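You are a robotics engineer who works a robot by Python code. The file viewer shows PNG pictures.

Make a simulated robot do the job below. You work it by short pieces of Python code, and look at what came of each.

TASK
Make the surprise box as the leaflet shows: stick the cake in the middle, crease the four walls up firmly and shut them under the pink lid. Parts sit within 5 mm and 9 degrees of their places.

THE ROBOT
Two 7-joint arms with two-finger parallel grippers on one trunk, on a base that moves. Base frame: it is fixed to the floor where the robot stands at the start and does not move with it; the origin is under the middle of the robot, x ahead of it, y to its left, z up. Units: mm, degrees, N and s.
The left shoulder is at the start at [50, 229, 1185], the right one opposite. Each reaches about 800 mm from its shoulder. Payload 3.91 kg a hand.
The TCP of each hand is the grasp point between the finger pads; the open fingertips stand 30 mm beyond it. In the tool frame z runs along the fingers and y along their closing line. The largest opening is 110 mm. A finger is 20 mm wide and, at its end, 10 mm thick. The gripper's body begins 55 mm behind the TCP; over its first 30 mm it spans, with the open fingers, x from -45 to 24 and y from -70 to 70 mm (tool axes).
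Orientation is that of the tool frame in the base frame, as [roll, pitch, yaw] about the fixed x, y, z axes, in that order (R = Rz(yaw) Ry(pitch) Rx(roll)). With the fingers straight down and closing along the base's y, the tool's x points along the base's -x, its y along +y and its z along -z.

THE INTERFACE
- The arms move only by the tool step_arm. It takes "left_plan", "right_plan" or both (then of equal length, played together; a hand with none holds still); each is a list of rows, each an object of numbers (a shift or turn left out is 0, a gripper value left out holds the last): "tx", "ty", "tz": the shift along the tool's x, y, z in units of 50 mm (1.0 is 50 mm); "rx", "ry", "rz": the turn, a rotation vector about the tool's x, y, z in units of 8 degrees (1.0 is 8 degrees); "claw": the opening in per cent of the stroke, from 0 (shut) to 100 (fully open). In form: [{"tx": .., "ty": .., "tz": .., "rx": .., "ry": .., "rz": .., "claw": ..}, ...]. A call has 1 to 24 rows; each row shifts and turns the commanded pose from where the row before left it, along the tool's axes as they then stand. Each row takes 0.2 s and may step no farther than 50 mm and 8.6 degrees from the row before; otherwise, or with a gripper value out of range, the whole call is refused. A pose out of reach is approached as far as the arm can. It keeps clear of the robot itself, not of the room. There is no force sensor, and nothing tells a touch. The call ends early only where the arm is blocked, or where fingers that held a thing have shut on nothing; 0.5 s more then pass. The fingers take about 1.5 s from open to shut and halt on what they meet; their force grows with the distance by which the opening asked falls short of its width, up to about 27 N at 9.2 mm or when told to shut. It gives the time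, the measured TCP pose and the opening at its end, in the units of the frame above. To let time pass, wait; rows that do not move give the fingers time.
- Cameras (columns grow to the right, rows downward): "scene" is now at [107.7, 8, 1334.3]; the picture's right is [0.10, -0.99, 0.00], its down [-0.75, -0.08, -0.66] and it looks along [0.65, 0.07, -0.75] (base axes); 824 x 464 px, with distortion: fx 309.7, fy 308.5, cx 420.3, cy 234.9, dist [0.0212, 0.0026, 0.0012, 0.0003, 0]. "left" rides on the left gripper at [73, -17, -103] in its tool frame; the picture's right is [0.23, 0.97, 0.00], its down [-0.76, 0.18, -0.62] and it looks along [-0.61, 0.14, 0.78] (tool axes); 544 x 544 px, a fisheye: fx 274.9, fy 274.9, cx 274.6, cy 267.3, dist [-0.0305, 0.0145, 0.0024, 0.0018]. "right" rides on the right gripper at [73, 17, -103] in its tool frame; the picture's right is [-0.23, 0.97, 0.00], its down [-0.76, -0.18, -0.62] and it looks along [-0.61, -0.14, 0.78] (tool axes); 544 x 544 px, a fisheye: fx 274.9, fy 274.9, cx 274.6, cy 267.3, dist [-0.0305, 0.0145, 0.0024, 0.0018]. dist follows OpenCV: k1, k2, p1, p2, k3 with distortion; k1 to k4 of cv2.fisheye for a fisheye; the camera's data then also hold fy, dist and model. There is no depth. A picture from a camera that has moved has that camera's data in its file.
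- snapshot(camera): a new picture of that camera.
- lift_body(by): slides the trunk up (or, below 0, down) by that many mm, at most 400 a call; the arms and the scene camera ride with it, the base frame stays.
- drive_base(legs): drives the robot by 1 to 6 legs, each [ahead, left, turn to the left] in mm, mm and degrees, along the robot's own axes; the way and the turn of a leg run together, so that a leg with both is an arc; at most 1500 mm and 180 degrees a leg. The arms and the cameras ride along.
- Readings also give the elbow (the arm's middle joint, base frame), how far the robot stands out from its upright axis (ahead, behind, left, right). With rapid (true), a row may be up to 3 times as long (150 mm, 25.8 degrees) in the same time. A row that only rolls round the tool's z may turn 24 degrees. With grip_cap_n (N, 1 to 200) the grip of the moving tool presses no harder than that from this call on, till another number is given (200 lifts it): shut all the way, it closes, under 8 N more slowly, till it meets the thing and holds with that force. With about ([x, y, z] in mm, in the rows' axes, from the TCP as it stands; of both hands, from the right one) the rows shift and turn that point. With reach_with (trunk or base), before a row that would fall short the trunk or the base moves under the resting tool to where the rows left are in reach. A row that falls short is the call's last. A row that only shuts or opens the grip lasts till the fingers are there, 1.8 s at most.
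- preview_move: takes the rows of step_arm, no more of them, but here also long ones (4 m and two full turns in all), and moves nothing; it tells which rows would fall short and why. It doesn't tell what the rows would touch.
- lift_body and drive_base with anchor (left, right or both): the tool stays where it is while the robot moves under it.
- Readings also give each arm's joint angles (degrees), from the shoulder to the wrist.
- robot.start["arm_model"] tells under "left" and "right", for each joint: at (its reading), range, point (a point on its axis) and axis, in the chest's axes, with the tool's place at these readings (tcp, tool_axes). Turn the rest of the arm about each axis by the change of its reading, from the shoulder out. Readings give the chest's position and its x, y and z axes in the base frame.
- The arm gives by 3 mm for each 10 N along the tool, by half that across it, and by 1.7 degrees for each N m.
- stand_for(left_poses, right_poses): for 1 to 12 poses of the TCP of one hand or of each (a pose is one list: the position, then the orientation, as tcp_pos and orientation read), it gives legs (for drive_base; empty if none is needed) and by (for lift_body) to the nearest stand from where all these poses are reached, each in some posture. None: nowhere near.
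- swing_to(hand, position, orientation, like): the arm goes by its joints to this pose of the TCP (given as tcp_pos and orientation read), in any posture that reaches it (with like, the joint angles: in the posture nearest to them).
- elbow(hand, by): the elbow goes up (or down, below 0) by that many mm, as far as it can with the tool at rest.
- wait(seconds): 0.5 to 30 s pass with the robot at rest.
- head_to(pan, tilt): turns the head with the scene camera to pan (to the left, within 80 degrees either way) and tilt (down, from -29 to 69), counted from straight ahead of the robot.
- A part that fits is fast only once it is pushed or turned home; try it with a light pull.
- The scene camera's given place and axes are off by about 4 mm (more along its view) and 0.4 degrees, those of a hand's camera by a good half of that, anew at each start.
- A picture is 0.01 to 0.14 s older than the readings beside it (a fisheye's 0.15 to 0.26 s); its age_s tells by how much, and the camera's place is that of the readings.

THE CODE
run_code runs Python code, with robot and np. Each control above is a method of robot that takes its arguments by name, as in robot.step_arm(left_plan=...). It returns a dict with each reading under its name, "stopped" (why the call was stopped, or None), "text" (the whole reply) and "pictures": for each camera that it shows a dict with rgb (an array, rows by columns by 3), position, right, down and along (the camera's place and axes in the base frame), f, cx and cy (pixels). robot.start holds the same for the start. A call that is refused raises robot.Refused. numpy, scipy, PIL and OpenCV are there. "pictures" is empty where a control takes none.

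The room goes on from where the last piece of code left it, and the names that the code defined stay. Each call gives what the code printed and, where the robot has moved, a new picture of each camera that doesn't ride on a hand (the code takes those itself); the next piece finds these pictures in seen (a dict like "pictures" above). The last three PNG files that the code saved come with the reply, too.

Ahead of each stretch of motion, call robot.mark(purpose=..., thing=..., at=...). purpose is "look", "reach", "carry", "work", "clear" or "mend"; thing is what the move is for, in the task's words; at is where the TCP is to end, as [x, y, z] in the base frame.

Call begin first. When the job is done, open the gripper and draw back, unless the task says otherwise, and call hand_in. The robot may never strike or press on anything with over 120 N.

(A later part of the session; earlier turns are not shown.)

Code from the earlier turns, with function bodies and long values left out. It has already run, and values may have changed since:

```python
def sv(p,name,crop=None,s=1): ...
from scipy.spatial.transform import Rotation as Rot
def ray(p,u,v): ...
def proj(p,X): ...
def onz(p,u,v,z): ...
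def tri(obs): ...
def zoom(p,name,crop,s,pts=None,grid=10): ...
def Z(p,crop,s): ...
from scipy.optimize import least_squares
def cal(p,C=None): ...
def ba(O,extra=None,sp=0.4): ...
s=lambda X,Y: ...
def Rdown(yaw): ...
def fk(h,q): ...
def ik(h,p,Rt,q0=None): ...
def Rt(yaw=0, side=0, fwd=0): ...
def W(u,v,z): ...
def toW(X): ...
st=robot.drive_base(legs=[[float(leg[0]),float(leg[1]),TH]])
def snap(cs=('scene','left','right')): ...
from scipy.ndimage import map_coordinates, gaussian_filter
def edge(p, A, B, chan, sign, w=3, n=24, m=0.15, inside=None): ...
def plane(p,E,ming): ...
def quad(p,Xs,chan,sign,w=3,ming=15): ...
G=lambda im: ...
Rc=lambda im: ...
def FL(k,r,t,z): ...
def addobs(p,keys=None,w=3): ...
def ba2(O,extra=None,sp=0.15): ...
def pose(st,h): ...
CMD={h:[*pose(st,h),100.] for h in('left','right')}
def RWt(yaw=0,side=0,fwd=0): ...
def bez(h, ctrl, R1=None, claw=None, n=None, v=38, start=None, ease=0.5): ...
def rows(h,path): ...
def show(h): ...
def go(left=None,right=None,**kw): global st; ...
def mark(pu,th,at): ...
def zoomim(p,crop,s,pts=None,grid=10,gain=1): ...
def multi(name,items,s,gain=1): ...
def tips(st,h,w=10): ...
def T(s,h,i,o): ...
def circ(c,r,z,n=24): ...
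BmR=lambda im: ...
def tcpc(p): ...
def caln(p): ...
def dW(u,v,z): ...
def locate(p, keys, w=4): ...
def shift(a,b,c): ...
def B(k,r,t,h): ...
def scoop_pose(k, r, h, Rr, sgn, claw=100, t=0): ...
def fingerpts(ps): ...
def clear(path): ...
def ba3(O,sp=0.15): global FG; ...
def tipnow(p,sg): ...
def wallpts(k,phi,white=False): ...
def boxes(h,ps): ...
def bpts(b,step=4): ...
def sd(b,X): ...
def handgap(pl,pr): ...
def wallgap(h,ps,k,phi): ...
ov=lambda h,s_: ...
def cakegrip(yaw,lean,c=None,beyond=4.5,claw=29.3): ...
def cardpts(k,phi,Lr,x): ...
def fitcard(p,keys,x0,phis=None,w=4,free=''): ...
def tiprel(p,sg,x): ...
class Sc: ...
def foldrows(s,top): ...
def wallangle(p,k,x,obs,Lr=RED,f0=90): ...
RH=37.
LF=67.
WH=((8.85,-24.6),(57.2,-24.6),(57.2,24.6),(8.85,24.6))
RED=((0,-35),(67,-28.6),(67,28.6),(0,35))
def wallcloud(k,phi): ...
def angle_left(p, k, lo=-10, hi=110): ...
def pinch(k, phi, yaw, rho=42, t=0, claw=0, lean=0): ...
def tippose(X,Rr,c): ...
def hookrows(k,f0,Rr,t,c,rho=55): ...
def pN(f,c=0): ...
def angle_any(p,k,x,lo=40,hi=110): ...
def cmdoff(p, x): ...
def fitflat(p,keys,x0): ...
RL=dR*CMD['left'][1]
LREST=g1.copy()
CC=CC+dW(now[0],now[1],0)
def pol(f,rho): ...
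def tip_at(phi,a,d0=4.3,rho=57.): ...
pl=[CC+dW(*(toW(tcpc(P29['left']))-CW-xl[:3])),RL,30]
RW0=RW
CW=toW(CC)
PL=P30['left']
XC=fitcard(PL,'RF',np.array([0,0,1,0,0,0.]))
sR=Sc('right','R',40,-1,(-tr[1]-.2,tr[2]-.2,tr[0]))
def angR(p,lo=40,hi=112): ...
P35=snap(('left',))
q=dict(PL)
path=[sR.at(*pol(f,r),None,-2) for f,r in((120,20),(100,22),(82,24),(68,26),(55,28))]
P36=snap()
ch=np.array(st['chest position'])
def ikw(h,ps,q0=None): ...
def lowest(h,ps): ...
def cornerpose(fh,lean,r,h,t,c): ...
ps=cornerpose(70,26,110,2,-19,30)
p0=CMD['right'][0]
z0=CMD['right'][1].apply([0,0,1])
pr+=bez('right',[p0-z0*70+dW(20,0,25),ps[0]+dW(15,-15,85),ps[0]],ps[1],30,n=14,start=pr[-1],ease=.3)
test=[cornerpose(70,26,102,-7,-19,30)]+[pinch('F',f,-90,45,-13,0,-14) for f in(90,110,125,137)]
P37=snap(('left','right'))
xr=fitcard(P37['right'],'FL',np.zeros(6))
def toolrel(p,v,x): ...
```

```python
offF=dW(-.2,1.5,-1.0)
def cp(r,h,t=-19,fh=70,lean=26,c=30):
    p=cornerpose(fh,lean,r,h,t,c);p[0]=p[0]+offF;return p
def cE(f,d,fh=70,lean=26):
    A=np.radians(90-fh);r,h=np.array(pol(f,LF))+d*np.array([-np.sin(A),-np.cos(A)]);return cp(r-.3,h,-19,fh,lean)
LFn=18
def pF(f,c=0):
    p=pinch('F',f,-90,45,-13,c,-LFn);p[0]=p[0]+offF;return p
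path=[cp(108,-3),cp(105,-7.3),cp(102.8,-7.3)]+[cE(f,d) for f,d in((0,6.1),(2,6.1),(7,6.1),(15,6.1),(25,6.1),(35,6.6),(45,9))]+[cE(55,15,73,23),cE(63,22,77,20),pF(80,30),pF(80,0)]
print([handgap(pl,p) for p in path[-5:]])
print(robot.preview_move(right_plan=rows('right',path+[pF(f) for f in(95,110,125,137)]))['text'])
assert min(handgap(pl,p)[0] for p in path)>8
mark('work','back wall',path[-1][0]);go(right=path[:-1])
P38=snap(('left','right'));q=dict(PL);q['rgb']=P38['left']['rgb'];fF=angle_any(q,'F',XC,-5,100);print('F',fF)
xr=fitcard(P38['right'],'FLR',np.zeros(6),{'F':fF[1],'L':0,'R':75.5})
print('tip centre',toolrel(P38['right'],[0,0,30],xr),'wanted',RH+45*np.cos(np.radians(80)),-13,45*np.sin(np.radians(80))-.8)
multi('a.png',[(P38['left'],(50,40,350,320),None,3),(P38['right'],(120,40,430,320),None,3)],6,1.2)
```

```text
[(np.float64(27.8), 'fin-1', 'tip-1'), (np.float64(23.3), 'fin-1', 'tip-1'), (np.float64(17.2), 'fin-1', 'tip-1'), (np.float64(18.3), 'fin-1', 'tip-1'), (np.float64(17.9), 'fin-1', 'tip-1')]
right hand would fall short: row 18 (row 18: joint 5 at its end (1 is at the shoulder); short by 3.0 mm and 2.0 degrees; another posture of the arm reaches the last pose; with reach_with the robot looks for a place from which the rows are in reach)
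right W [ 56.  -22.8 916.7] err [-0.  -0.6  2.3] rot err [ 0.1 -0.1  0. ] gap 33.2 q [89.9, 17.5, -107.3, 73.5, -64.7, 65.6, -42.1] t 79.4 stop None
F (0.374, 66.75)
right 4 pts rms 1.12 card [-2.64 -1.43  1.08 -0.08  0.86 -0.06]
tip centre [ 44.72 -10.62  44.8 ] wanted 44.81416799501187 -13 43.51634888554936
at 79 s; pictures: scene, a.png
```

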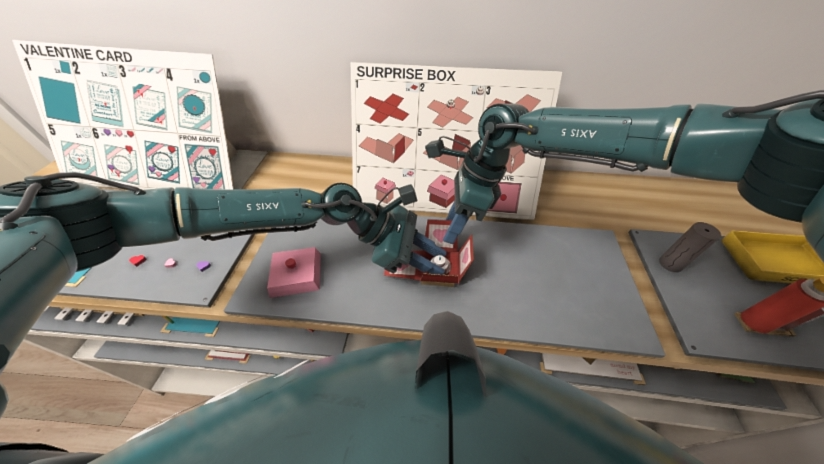

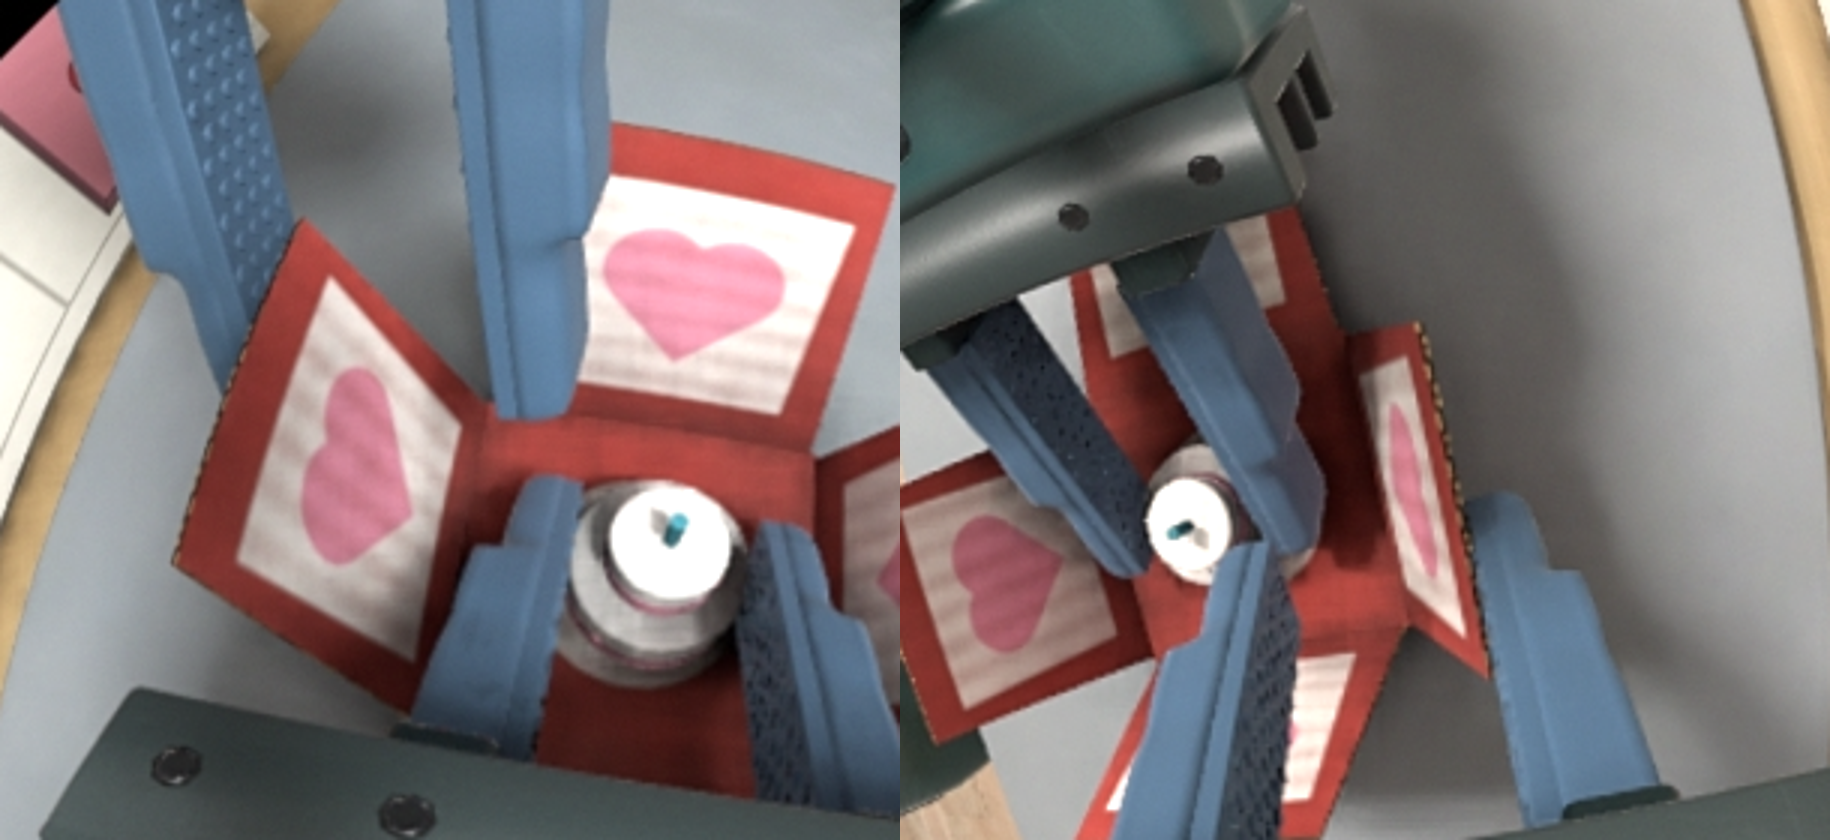

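```python
offF=offF+dW(0,-1.5,-.5)
go(right=[pF(80,30),pF(80,0)],grip_cap_n=200)
P39=snap(('left','right'))
up=LREST+dW(0,0,2.5);mark('mend','cake',up)
go(left=[[LREST,RL,0],[up,RL,0]])
P40=snap(('left','right'))
for P in(P39,P40): x=fitcard(P['left'],'RFN',XC,{'R':75.5,'F':80,'N':68},free='F');print(toW(tcpc(P['left']))-CW-x[:3])
print('R heart in left cam',shift(P39['left'],P40['left'],(265,105,335,175)),'cake in right cam',shift(P39['right'],P40['right'],(200,195,232,230)))
multi('a.png',[(P39['left'],(150,90,380,300),None,4),(P40['left'],(150,90,380,300),None,4)],6,1.2)
multi('b.png',[(P39['right'],(150,140,330,300),None,5),(P40['right'],(150,140,330,300),None,5)],6,1.2)
```

```text
right W [ 55.5 -24.3 915.3] err [-0.6 -0.6  1.4] rot err [-0.1  0.   0.1] gap 0.7 q [89.8, 17.7, -107.3, 73.5, -64.7, 65.8, -42.2] t 80.4 stop None
left W [  5.3  17.7 876.7] err [-0.6 -0.4  0. ] rot err [-0.  -0.1  0.4] gap 31.9 q [68.8, 37.8, -96.0, 93.3, -61.3, 34.7, -62.8] t 81.1 stop None
left 8 pts rms 1.41 card [-0.09 -2.39  1.55  0.08 -0.06  0.14 79.96]
[-1.29 20.82 27.26]
left 8 pts rms 1.41 card [ 0.75 -1.1   4.45  0.17  0.04  0.23 80.71]
[-2.11 20.71 28.46]
R heart in left cam [-2.7  -0.92] cake in right cam [-1.03 -0.95]
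at 81 s; pictures: scene, a.png, b.png
```

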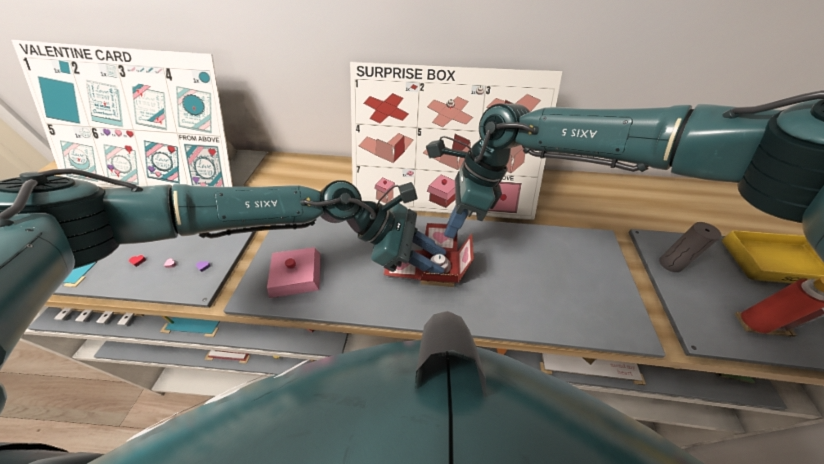

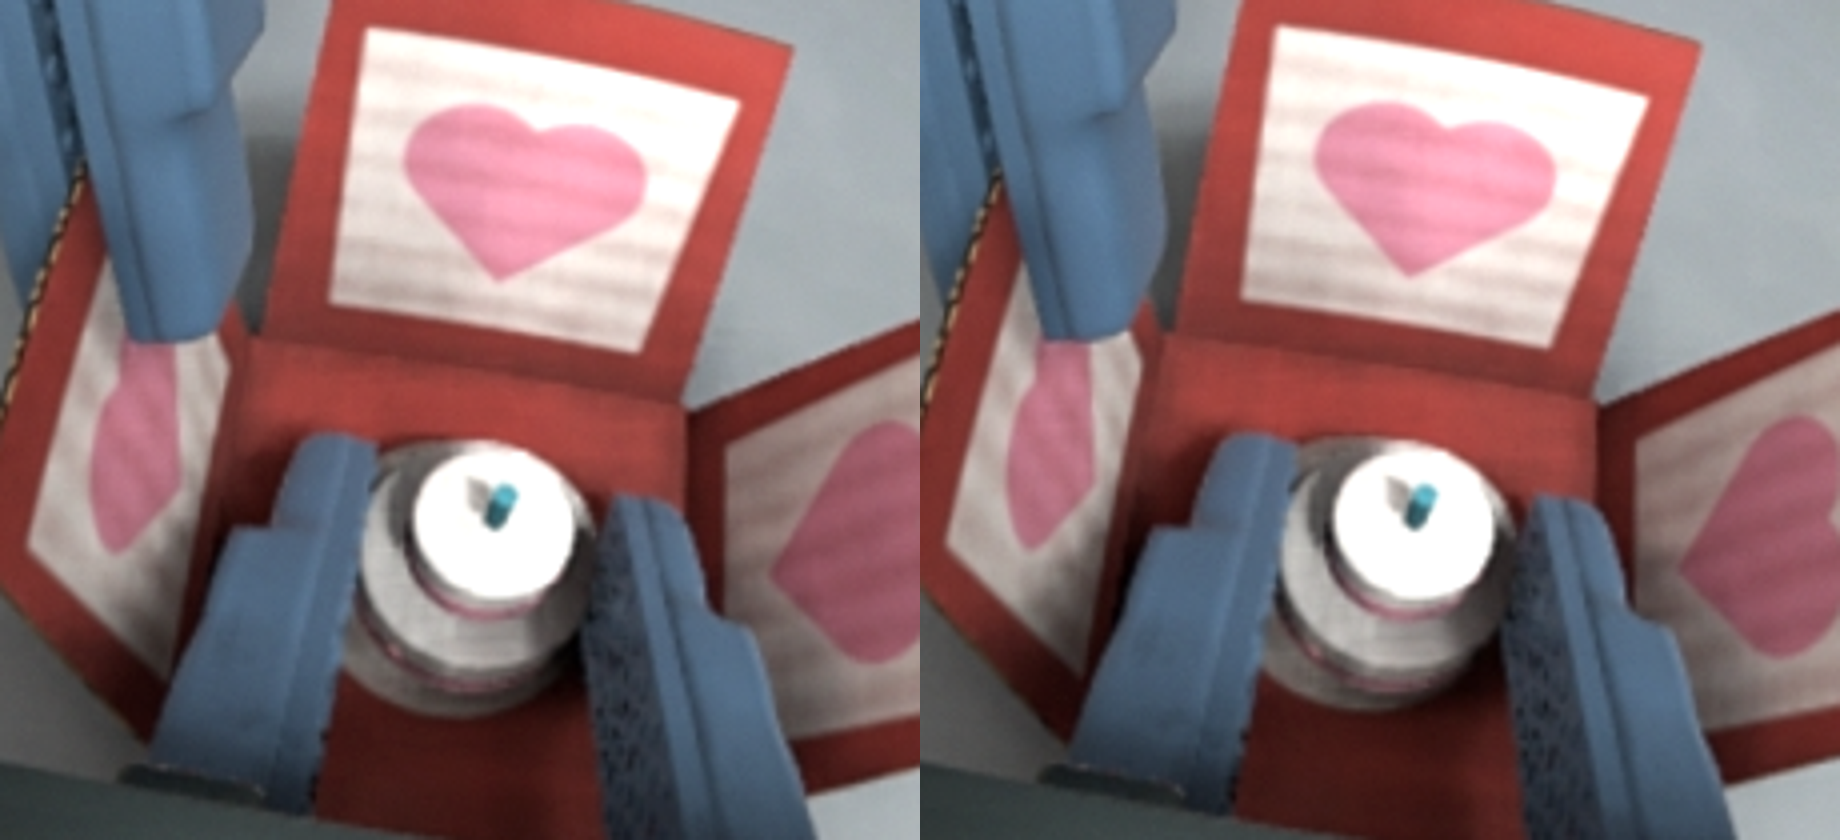

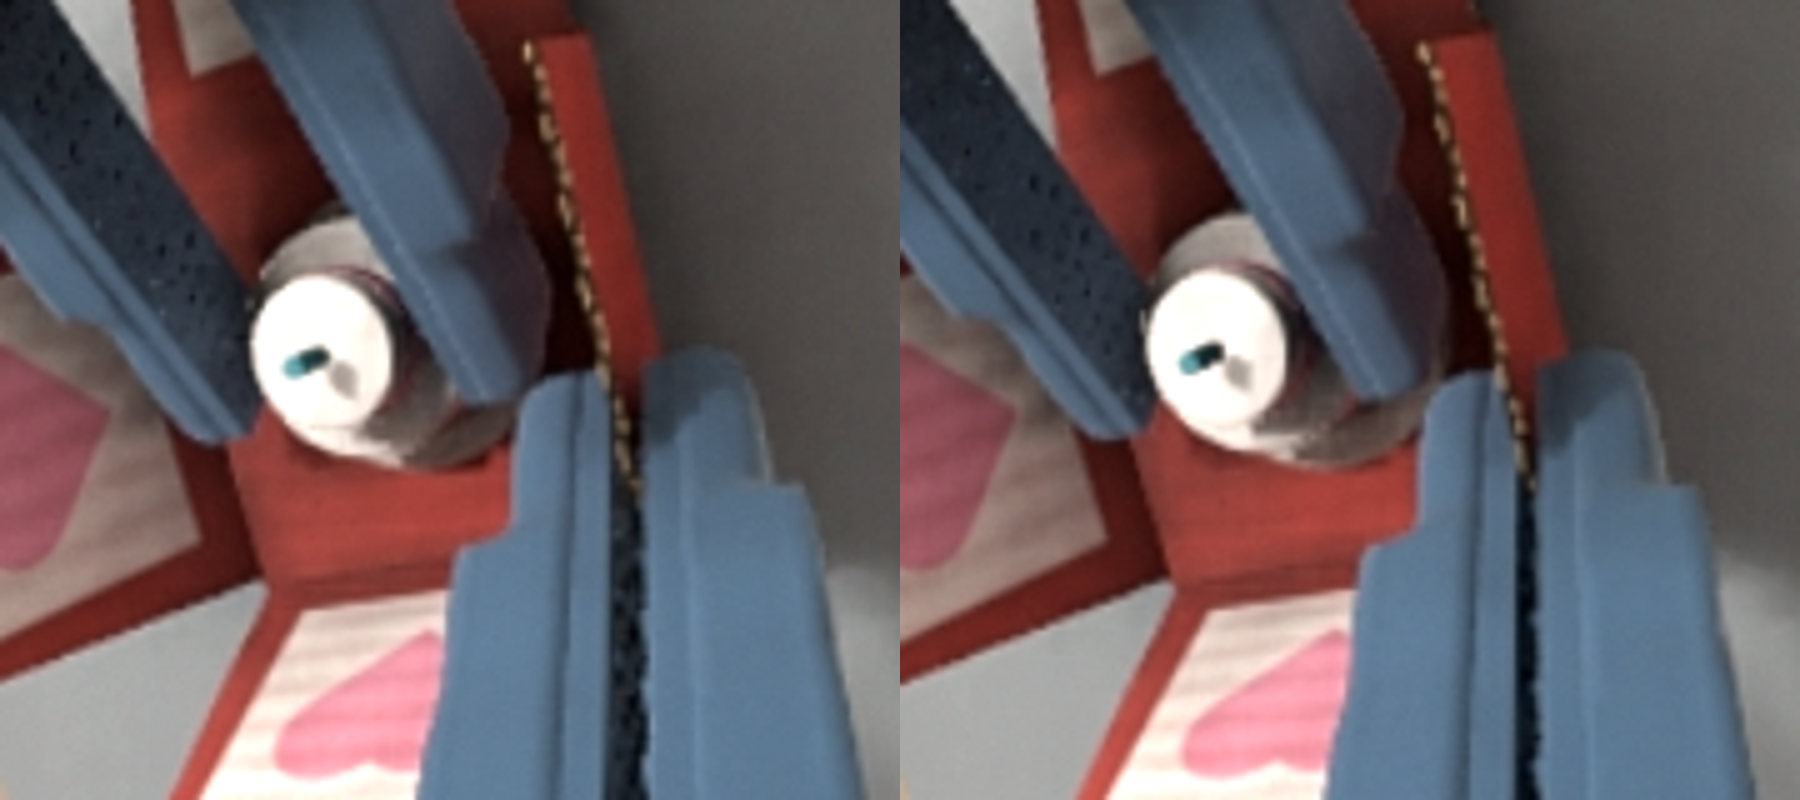

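```python
CCn=CC+RW0.apply([-3.4,.6,0]);dR=Rot.from_euler('z',-1.65,degrees=True)
pr0=CMD['right'];pr1=[CCn+dR.apply(pr0[0]-CC),dR*pr0[1],0];prm=[(pr0[0]+pr1[0])/2,Rot.from_euler('z',-.8,degrees=True)*pr0[1],0]
mark('mend','cake',LREST)
go(left=[[LREST+[0,0,z],RL,0] for z in(9,15,16,13,9)],right=[pr0,prm,pr1,pr1,pr1])
CC=CCn;RW=RW0;CW=toW(CC);offF=dR.apply(offF);print(np.abs(pF(80)[0]-CMD['right'][0]).max())
P41=snap(('left','right'))
x=fitcard(P41['left'],'RFN',XC,{'R':75.5,'F':80,'N':68},free='FRN',w=5);print(toW(tcpc(P41['left']))-CW-x[:3])
rel=toW(tcpc(P41['left']))-CW-x[:3];c=CC+dW(*x[:3]);lift=rel[2]-27.3
multi('a.png',[(P41['left'],(190,150,350,290),circ(c,10,c[2]+23+lift)+circ(c,21.3,c[2]),6),(P41['right'],(150,140,330,300),None,5)],6,1.3)
```

```text
left W [  3.9  18.5 882.8] err [-2.   0.5 -0.4] rot err [-0.  -0.1  0.4] gap 31.9 q [70.0, 38.1, -97.0, 94.1, -60.6, 34.2, -62.5] t 82.6 stop None
right W [ 51.8 -25.7 914.9] err [-0.2 -1.2  1. ] rot err [ 0.1 -0.  -0.1] gap 0.3 q [90.0, 18.7, -107.7, 75.5, -65.3, 64.3, -39.7] t 82.6 stop None
1.1368683772161603e-13
left 5 pts rms 0.99 card [    0.91    -1.08     2.53     0.43     3.31     0.42 -3967.08    74.23    68.13]
[-0.25 20.11 35.98]
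at 83 s; pictures: scene, a.png
```

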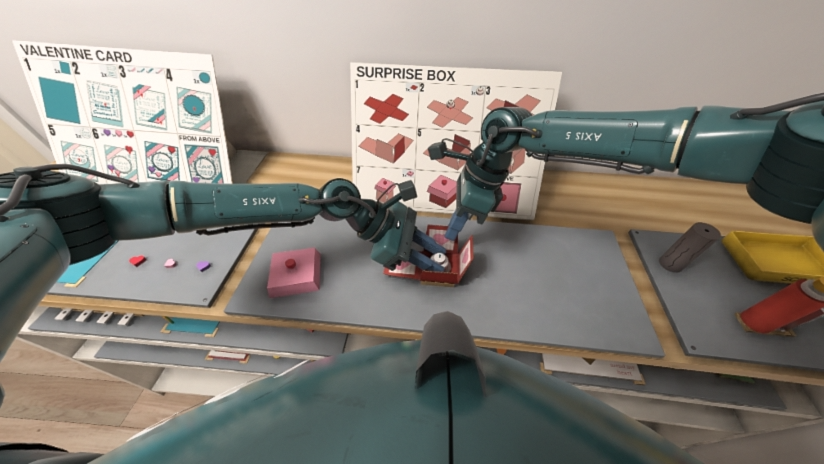

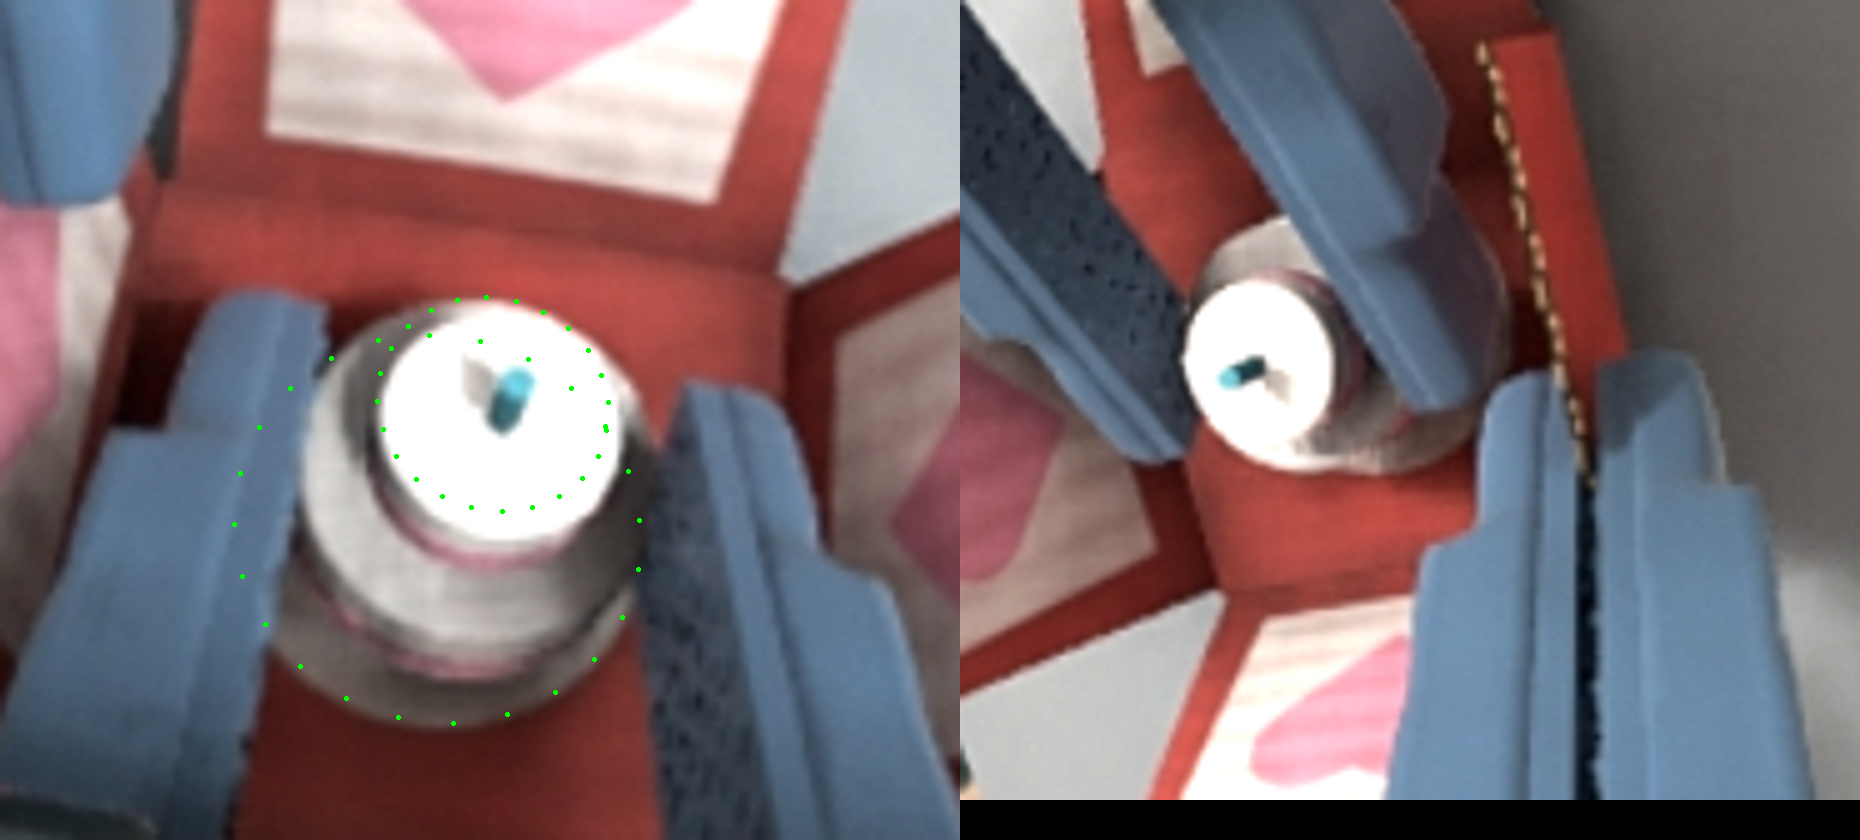

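```python
x=fitcard(P41['left'],'RFN',np.array([0,-1,2.5,0,0,0]),{'R':75.5,'F':80,'N':68},w=5);rel=toW(tcpc(P41['left']))-CW-x[:3];print(rel)
LREST=LREST+dW(0,-1,0)
mark('mend','cake',LREST)
dn=LREST+dW(0,-.6,-3.2)
go(left=[[X,RL,0] for X in(LREST+[0,0,4],LREST+[0,0,1],LREST+dW(0,-.2,-1.2),dn,dn,dn,dn)])
P42=snap(('left','right'))
go(left=[[LREST,RL,0],[LREST+[0,0,2.8],RL,0]])
P43=snap(('left','right'))
for P in(P42,P43): x=fitcard(P['left'],'RFN',np.array([0,-1,2.5,0,0,0]),{'R':75.5,'F':80,'N':68},w=5);print(toW(tcpc(P['left']))-CW-x[:3])
print('R heart in left cam',shift(P42['left'],P43['left'],(265,105,335,175)),'cake in right cam',shift(P42['right'],P43['right'],(200,195,232,230)),'N heart in right cam',shift(P42['right'],P43['right'],(135,215,175,250)))
multi('a.png',[(P42['left'],(150,90,380,300),None,4),(P43['left'],(150,90,380,300),None,4)],6,1.2)
multi('b.png',[(P42['right'],(150,140,330,300),None,5),(P43['right'],(150,140,330,300),None,5)],6,1.2)
```

```text
left 5 pts rms 1.58 card [ 1.39 -1.11  3.08  0.89  3.52 -0.23]
[-0.73 20.15 35.43]
left W [  4.   18.7 872.9] err [-1.3  2.1  1.9] rot err [-0.4 -0.2  0.4] gap 31.9 q [68.4, 37.6, -96.5, 92.9, -60.4, 33.9, -64.2] t 84.1 stop None
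left W [  3.4  18.6 876.3] err [-1.9  1.4 -0.7] rot err [ 0.1 -0.1  0.2] gap 31.9 q [69.2, 37.7, -96.9, 93.4, -60.8, 34.0, -63.1] t 84.8 stop None
left 8 pts rms 2.08 card [ 1.19 -1.86  1.56  0.   -0.47  0.55]
[-0.81 20.7  27.48]
left 8 pts rms 3.96 card [ 0.68 -3.2   4.9  -0.16  0.56  1.04]
[-0.59 20.02 28.94]
R heart in left cam [-2.14 -0.06] cake in right cam [-1.52  1.04] N heart in right cam [-1.13  0.91]
at 85 s; pictures: scene, a.png, b.png
```

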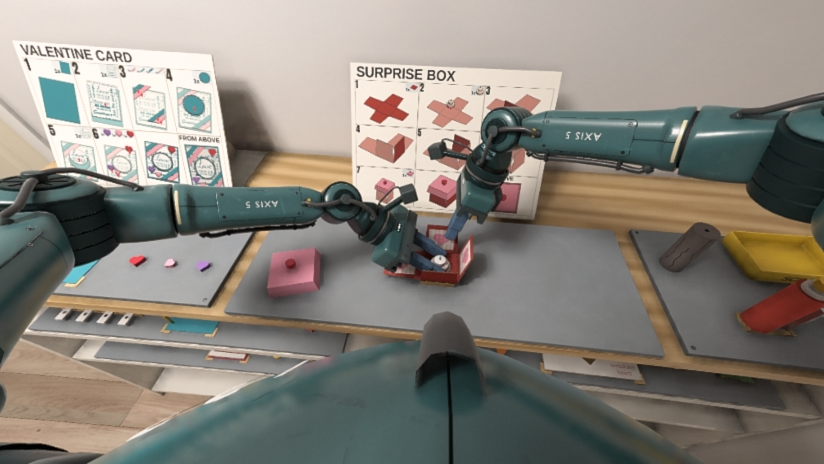

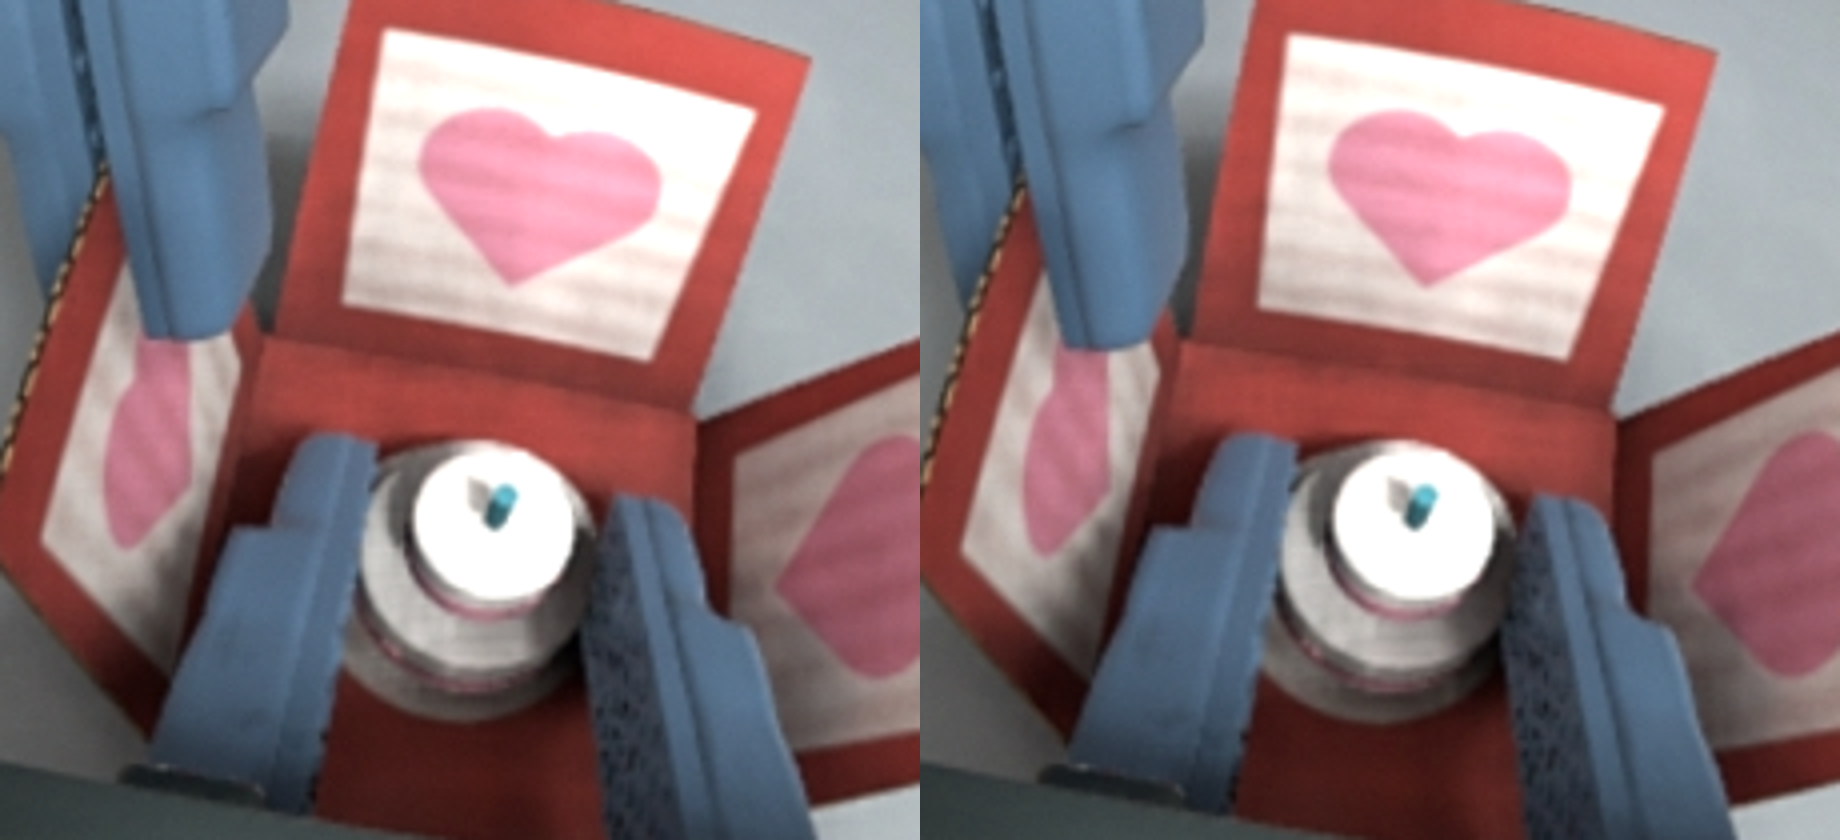

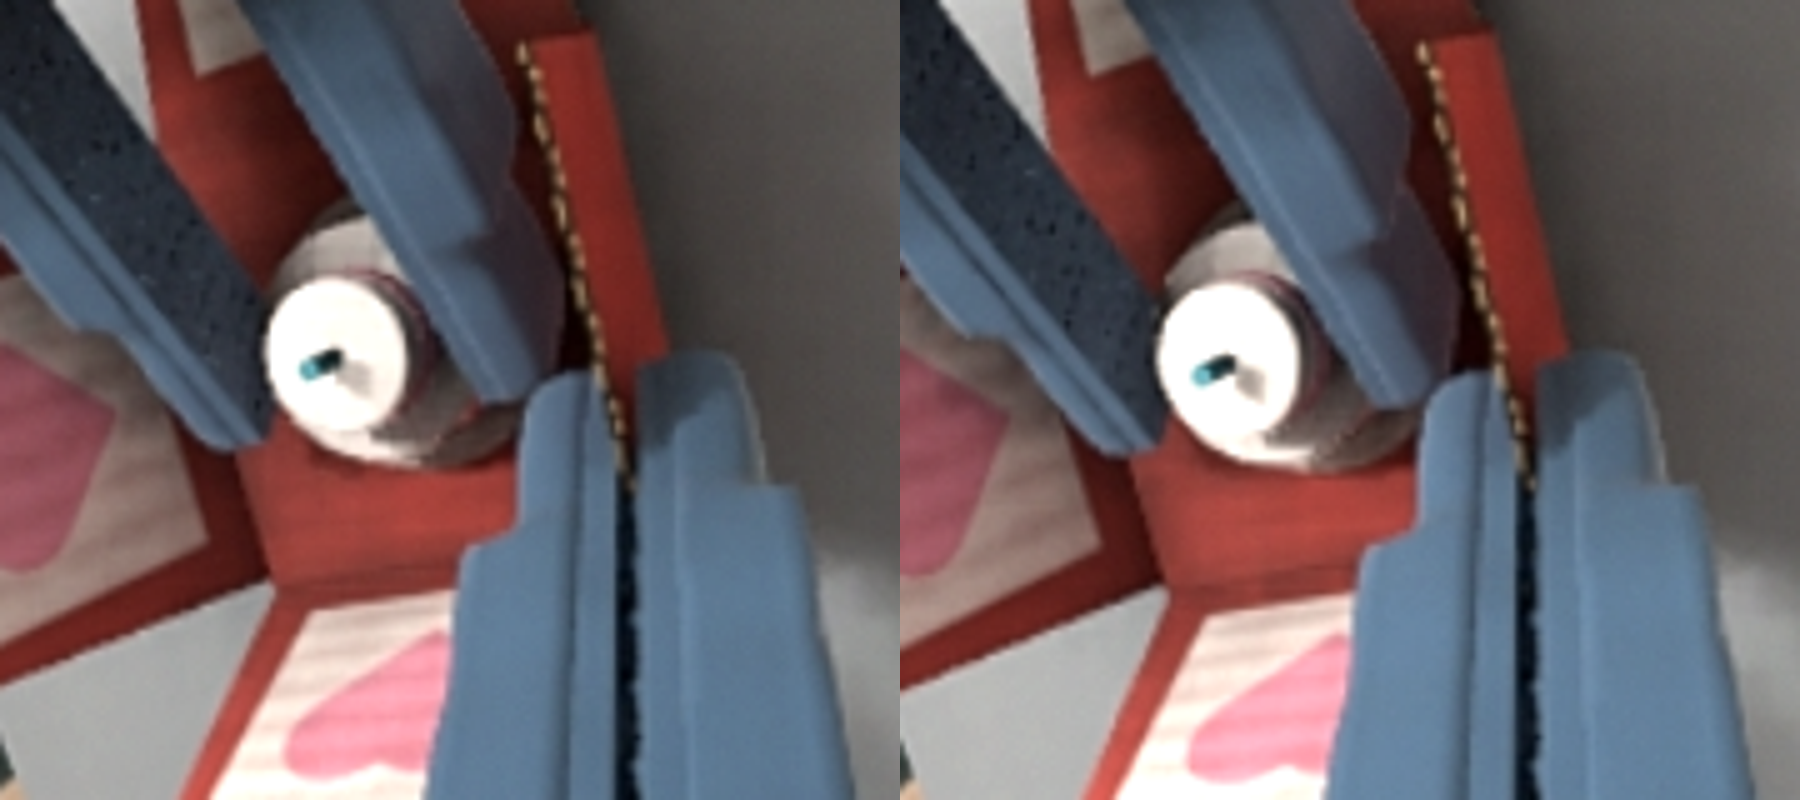

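```python
def edgefit(p,keys,x0,phis,free='',q=None,w=3,prior=None,verbose=True):
    # fits the card on white-panel edge points, robust to hidden parts
    q=q or cal(p);x=np.r_[x0,[phis[k] for k in free]].astype(float);pp=dict(p)
    ratio=lambda im:255*im[...,1]/(im[...,0]+10)
    img=ratio(p['rgb'].astype(float));red=p['rgb'][...,0].astype(float)-p['rgb'][...,2]
    for it in range(3):
        ph={**phis,**dict(zip(free,x[6:]))};E=[];ww=w if it==0 else 1.5
        for k in keys:
            for i in range(4):
                A,Bq=np.array(WH[i]),np.array(WH[(i+1)%4]);cen=np.mean(WH,0)
                for t in np.linspace(.08,.92,16):
                    l=A+(Bq-A)*t;a,b,c=proj(q,cardpts(k,ph[k],[l,l+(Bq-A)*.01,l+(cen-l)*.01],x));d=(b-a)/np.linalg.norm(b-a);n=np.array([-d[1],d[0]]);n*=np.sign(n@(c-a))
                    s=np.arange(-ww-2.5,ww+2.51,.1);co=[a[1]+s*n[1],a[0]+s*n[0]];v=map_coordinates(img,co,order=1);rd=map_coordinates(red,co,order=1);gg=map_coordinates(p['rgb'][...,1].astype(float),co,order=1)
                    if v[0]>125 or not 170<v[-1]<262 or rd.min()<-4: continue
                    g=gaussian_filter(np.gradient(gg,.1),5);j=20+np.argmax(g[20:-20]);wt=np.clip(g[j-15:j+16]-.3*g[j],0,None)
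                    if wt.sum()>0:E.append((k,l,a+n*(wt@s[j-15:j+16])/wt.sum(),n))
        def f(x):
            ph={**phis,**dict(zip(free,x[6:]))};o=[]
            for k in keys:
                e=[z for z in E if z[0]==k]
                if e:o.append(((proj(q,cardpts(k,ph[k],[z[1] for z in e],x))-[z[2] for z in e])*[z[3] for z in e]).sum(1)/.3)
            o.append((x[6:]-[phis[k] for k in free])/10)
            if prior:o.append(x[3:5]/prior)
            return np.concatenate(o)
        r=least_squares(f,x,loss='soft_l1');x=r.x
    if verbose:print(p['cam'],{k:sum(z[0]==k for z in E) for k in keys},'rms',np.sqrt(np.mean(r.fun**2)).round(2),x.round(2))
    return x
for A_,B_ in((P39,P40),(P42,P43)):
    for cam,keys,fr in(('left','RN','RN'),('right','RNL','RN')):
        q=cal(A_[cam]);x=edgefit(A_[cam],keys,np.array([3.4*(A_ is P39),-1,1.5,0,0,1.6*(A_ is P39)]),{'R':75.5,'N':68,'L':0},fr,q,w=6,prior=.2)
        ph={'R':x[6],'N':x[7],'L':0};xa=edgefit(A_[cam],keys,x[:6],ph,'',q,verbose=False);xb=edgefit(B_[cam],keys,x[:6],ph,'',q,verbose=False);print('   change in',cam,(xb-xa).round(2))
```

```text
left {'R': 64, 'N': 52} rms 0.54 [ 3.46 -2.73  1.56  0.37 -0.27  1.84 74.56 68.15]
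   change in left [ 1.31 -1.   -0.89 -0.39 -0.07  0.19]
right {'R': 35, 'N': 47, 'L': 21} rms 0.73 [ 1.13  0.06  1.56  0.51 -0.08  1.21 74.9  67.72]
   change in right [ 0.95 -0.04 -0.21  0.06 -0.19  0.17]
left {'R': 64, 'N': 52} rms 0.53 [ 1.39 -1.38  1.86  0.34 -0.22  0.28 74.52 68.08]
   change in left [ 0.31  0.16 -0.49 -0.3   1.63  0.04]
right {'R': 35, 'N': 47, 'L': 23} rms 0.78 [ 0.9  -0.1   0.9   0.69 -0.27 -0.36 74.8  67.71]
   change in right [-0.05  0.01  1.18  0.1   2.1  -0.07]
at 85 s; pictures: none, as the robot has not moved
```

```python
RLs=RWt(0,-40);psL=scoop_pose('L',112,2,RLs,1,30)
l0=[LREST+[0,0,.4],RL,0];zl=RL.apply([0,0,1])
lp=[l0,[l0[0],RL,36]];lp+=bez('left',[l0[0]-zl*50],n=3,start=lp[-1],ease=0)
lp+=bez('left',[l0[0]-zl*85,psL[0]+dW(0,0,45),psL[0]],RLs,30,n=15,start=lp[-1],ease=.3)
print([handgap(p,pF(80))[0].item() for p in lp]);print([min(wallgap('left',p,k,f)[0].item() for k,f in(('N',68),('F',80),('L',0))) for p in lp])
fs=[84,91,99,107,115,123,129,133,136,138]
print(robot.preview_move(right_plan=rows('right',[pF(f) for f in fs]))['text'])
pr=[pF(80)]*8+[pF(f) for f in fs[:8]];pr+=[pr[-1]]*(len(lp)-len(pr))
print([handgap(a,b)[0].item() for a,b in zip(lp,pr)])
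print(robot.preview_move(left_plan=rows('left',lp),right_plan=rows('right',pr))['text'])
```

```text
[23.4, 14.7, 15.7, 18.4, 30.6, 34.4, 38.6, 43.6, 49.3, 55.4, 61.7, 68.0, 73.5, 78.1, 81.4, 83.6, 84.8, 85.7, 86.6, 87.4]
[21.0, 1.5, 3.0, 7.4, 11.4, 16.1, 18.5, 21.7, 25.8, 30.6, 35.9, 35.6, 32.1, 27.3, 22.8, 19.1, 16.0, 12.7, 9.4, 7.5]
every row is in reach
[23.4, 14.7, 15.7, 18.4, 30.6, 34.4, 38.6, 43.6, 48.5, 53.6, 54.3, 56.5, 65.7, 74.6, 77.3, 79.1, 80.4, 81.2, 81.7, 81.9]
every row is in reach
at 85 s; pictures: scene
```

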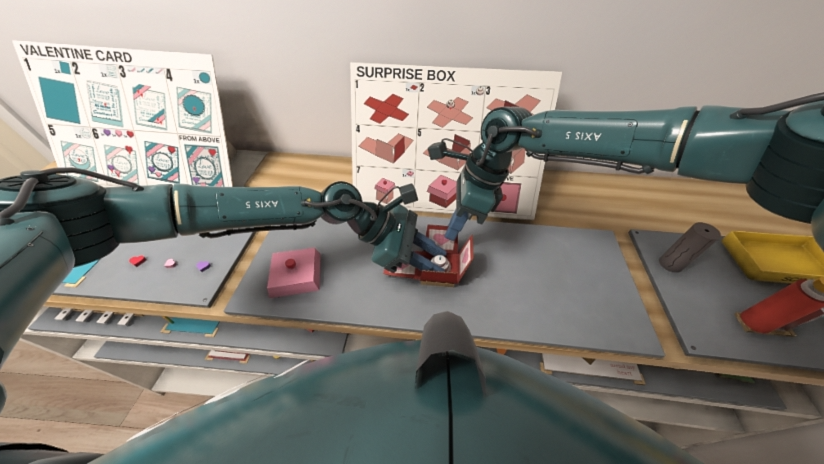

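```python
pr=[pF(80)]*10+[pF(f) for f in(83,89,96,103,110,117,123,127,130,131)]
mark('work','back wall',pr[-1][0]);go(left=lp,right=pr)
P44=snap(('left','right'))
xl=edgefit(P44['left'],'LR',np.array([1,0,1,0,0,0.]),{'R':74.6,'L':0},w=6)
multi('a.png',[(P44['left'],(60,60,340,300),cardpts('F',131,RED,xl),3),(P44['right'],(150,110,350,320),None,5)],6,1.3)
```

```text
left W [ -0.2 118.2 879.2] err [-3.4  1.  -0. ] rot err [ 0.2  0.1 -0. ] gap 33.0 q [66.3, 50.1, -88.0, 99.3, -75.3, 48.6, -144.6] t 89.5 stop None
right W [ -8.7 -24.8 898.6] err [-0.4 -1.8  1.6] rot err [ 0.3 -0.2  0. ] gap 0.7 q [90.6, 25.3, -122.2, 120.5, -158.1, 59.1, 28.7] t 89.5 stop None
left {'L': 53, 'R': 27} rms 0.45 [ 0.36 -2.85  1.08 -0.75  1.96  0.03]
at 89 s; pictures: scene, a.png
```

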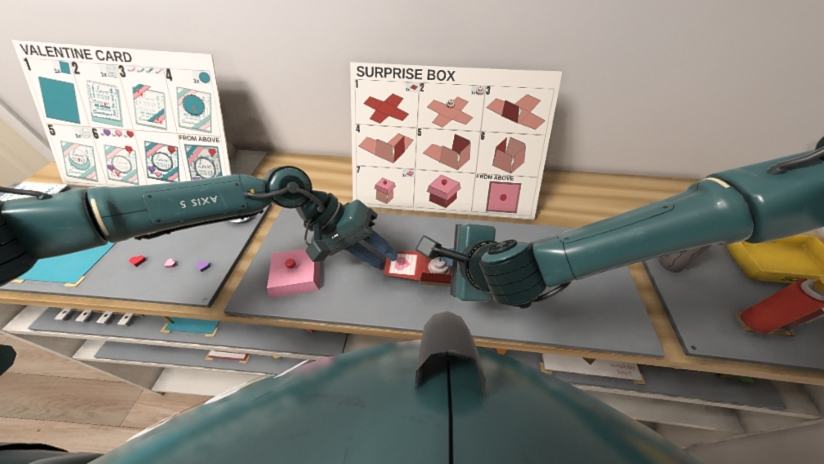

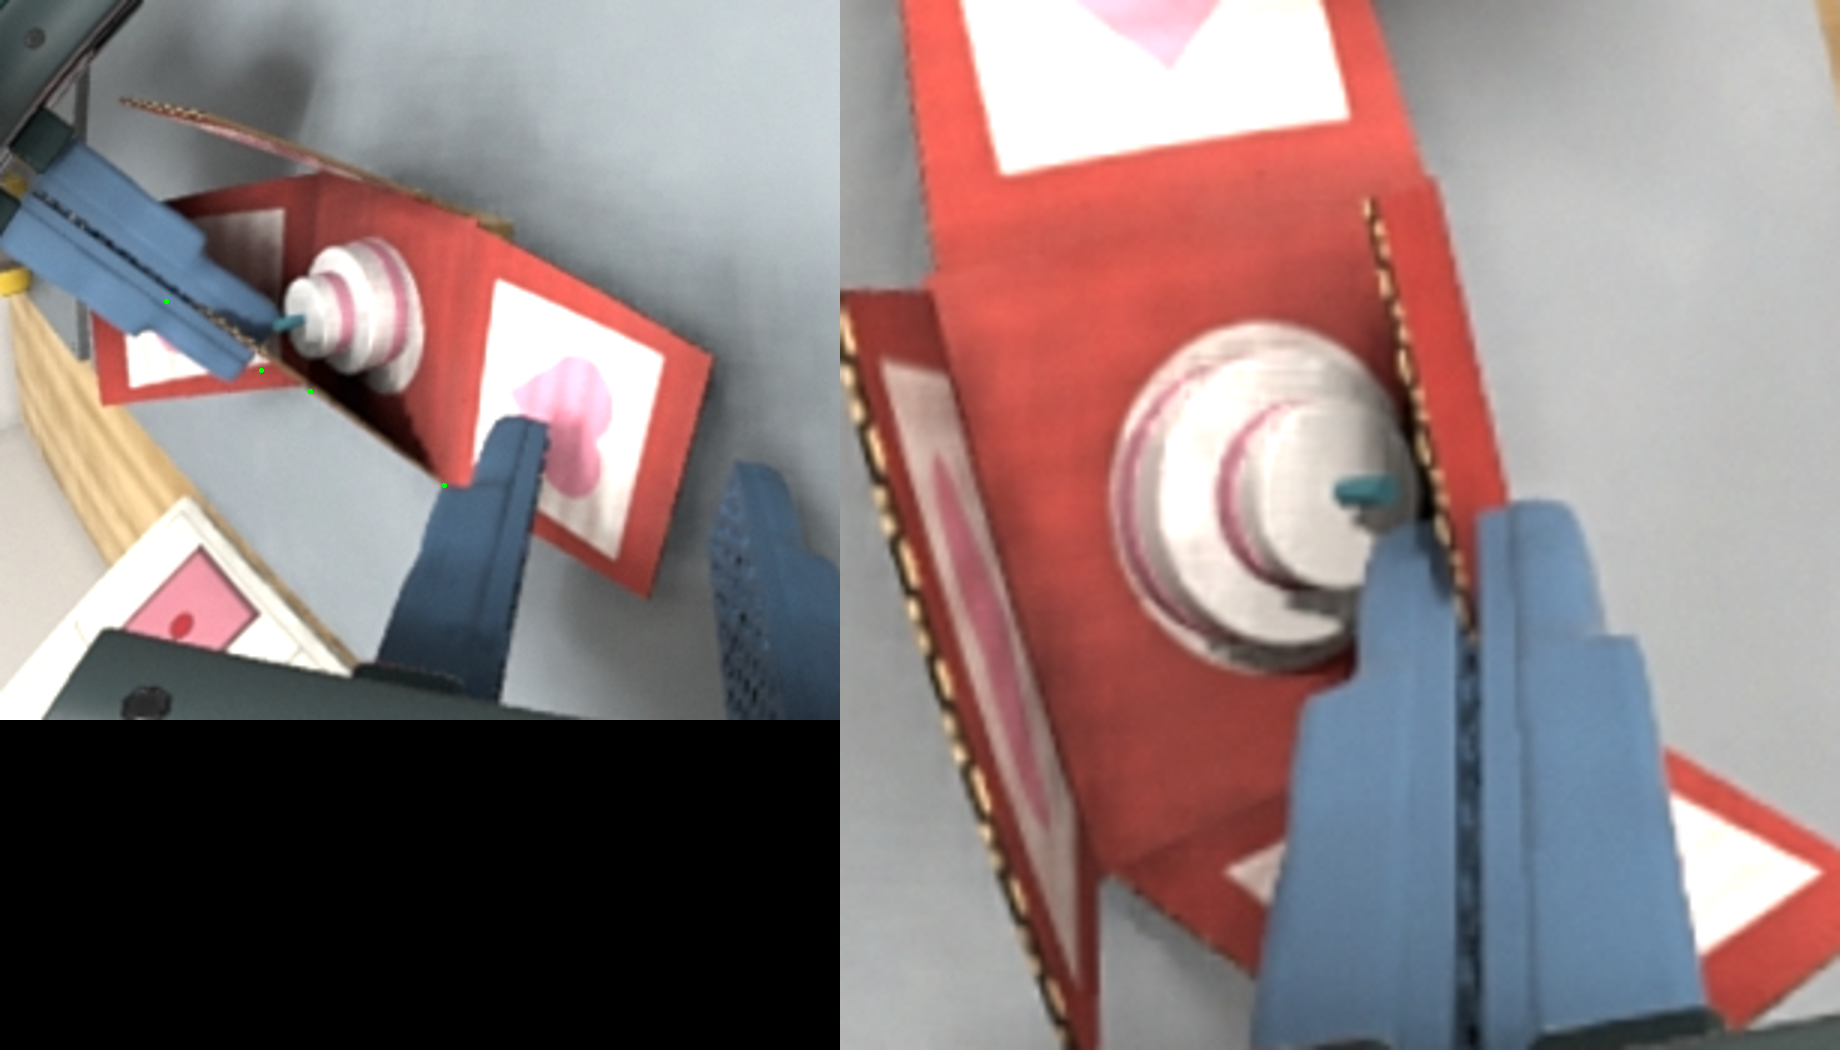

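```python
xr=edgefit(P44['right'],'LRN',np.array([0,-1,1,0,1.,0.]),{'R':74.8,'L':0,'N':67.7},w=6)
print('corner',toolrel(P44['right'],[10,-10.8,29.4],xr),toolrel(P44['right'],[3,-10.8,29.4],xr))
go(right=[pF(132.5),pF(132.5)])
P45=snap(('left','right'));xr=edgefit(P45['right'],'LRN',xr,{'R':74.8,'L':0,'N':67.7},w=6)
mark('work','back wall',pF(72)[0])
go(right=[pF(f) for f in(128,121,113,105,97,89,82,76,72)]+[pF(72,22)])
P46=snap()
xl=edgefit(P46['left'],'LRF',np.array([1,-2,1,0,0,0.]),{'R':74.6,'L':0,'F':71},'F',w=6)
multi('a.png',[(P45['right'],(150,110,350,320),None,4),(P46['left'],(60,60,340,300),cardpts('F',xl[6],RED,xl),3)],6,1.3)
```

```text
right {'L': 56, 'R': 18, 'N': 28} rms 1.08 [-0.19 -0.17  1.87 -0.17  2.36  0.23]
corner [-5.38 -4.03 26.32] [ -3.92 -10.68  24.7 ]
right W [-10.6 -23.9 897.4] err [-0.9 -0.9  1.7] rot err [ 0.1 -0.5 -0. ] gap 0.7 q [89.6, 25.2, -122.4, 120.9, -161.0, 60.8, 29.6] t 90.1 stop None
right {'L': 56, 'R': 18, 'N': 22} rms 1.06 [ 0.23  1.79  1.75 -0.3   2.06  0.11]
right W [ 63.1 -24.1 912.8] err [ 0.4 -1.1  1.3] rot err [-0.1 -0.1  0.3] gap 24.1 q [89.0, 13.4, -109.3, 63.0, -55.3, 72.0, -47.2] t 92.9 stop None
left {'L': 53, 'R': 64, 'F': 42} rms 0.54 [ 1.92 -3.73  0.69 -0.59 -0.46  0.95 72.75]
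at 93 s; pictures: scene, a.png
```

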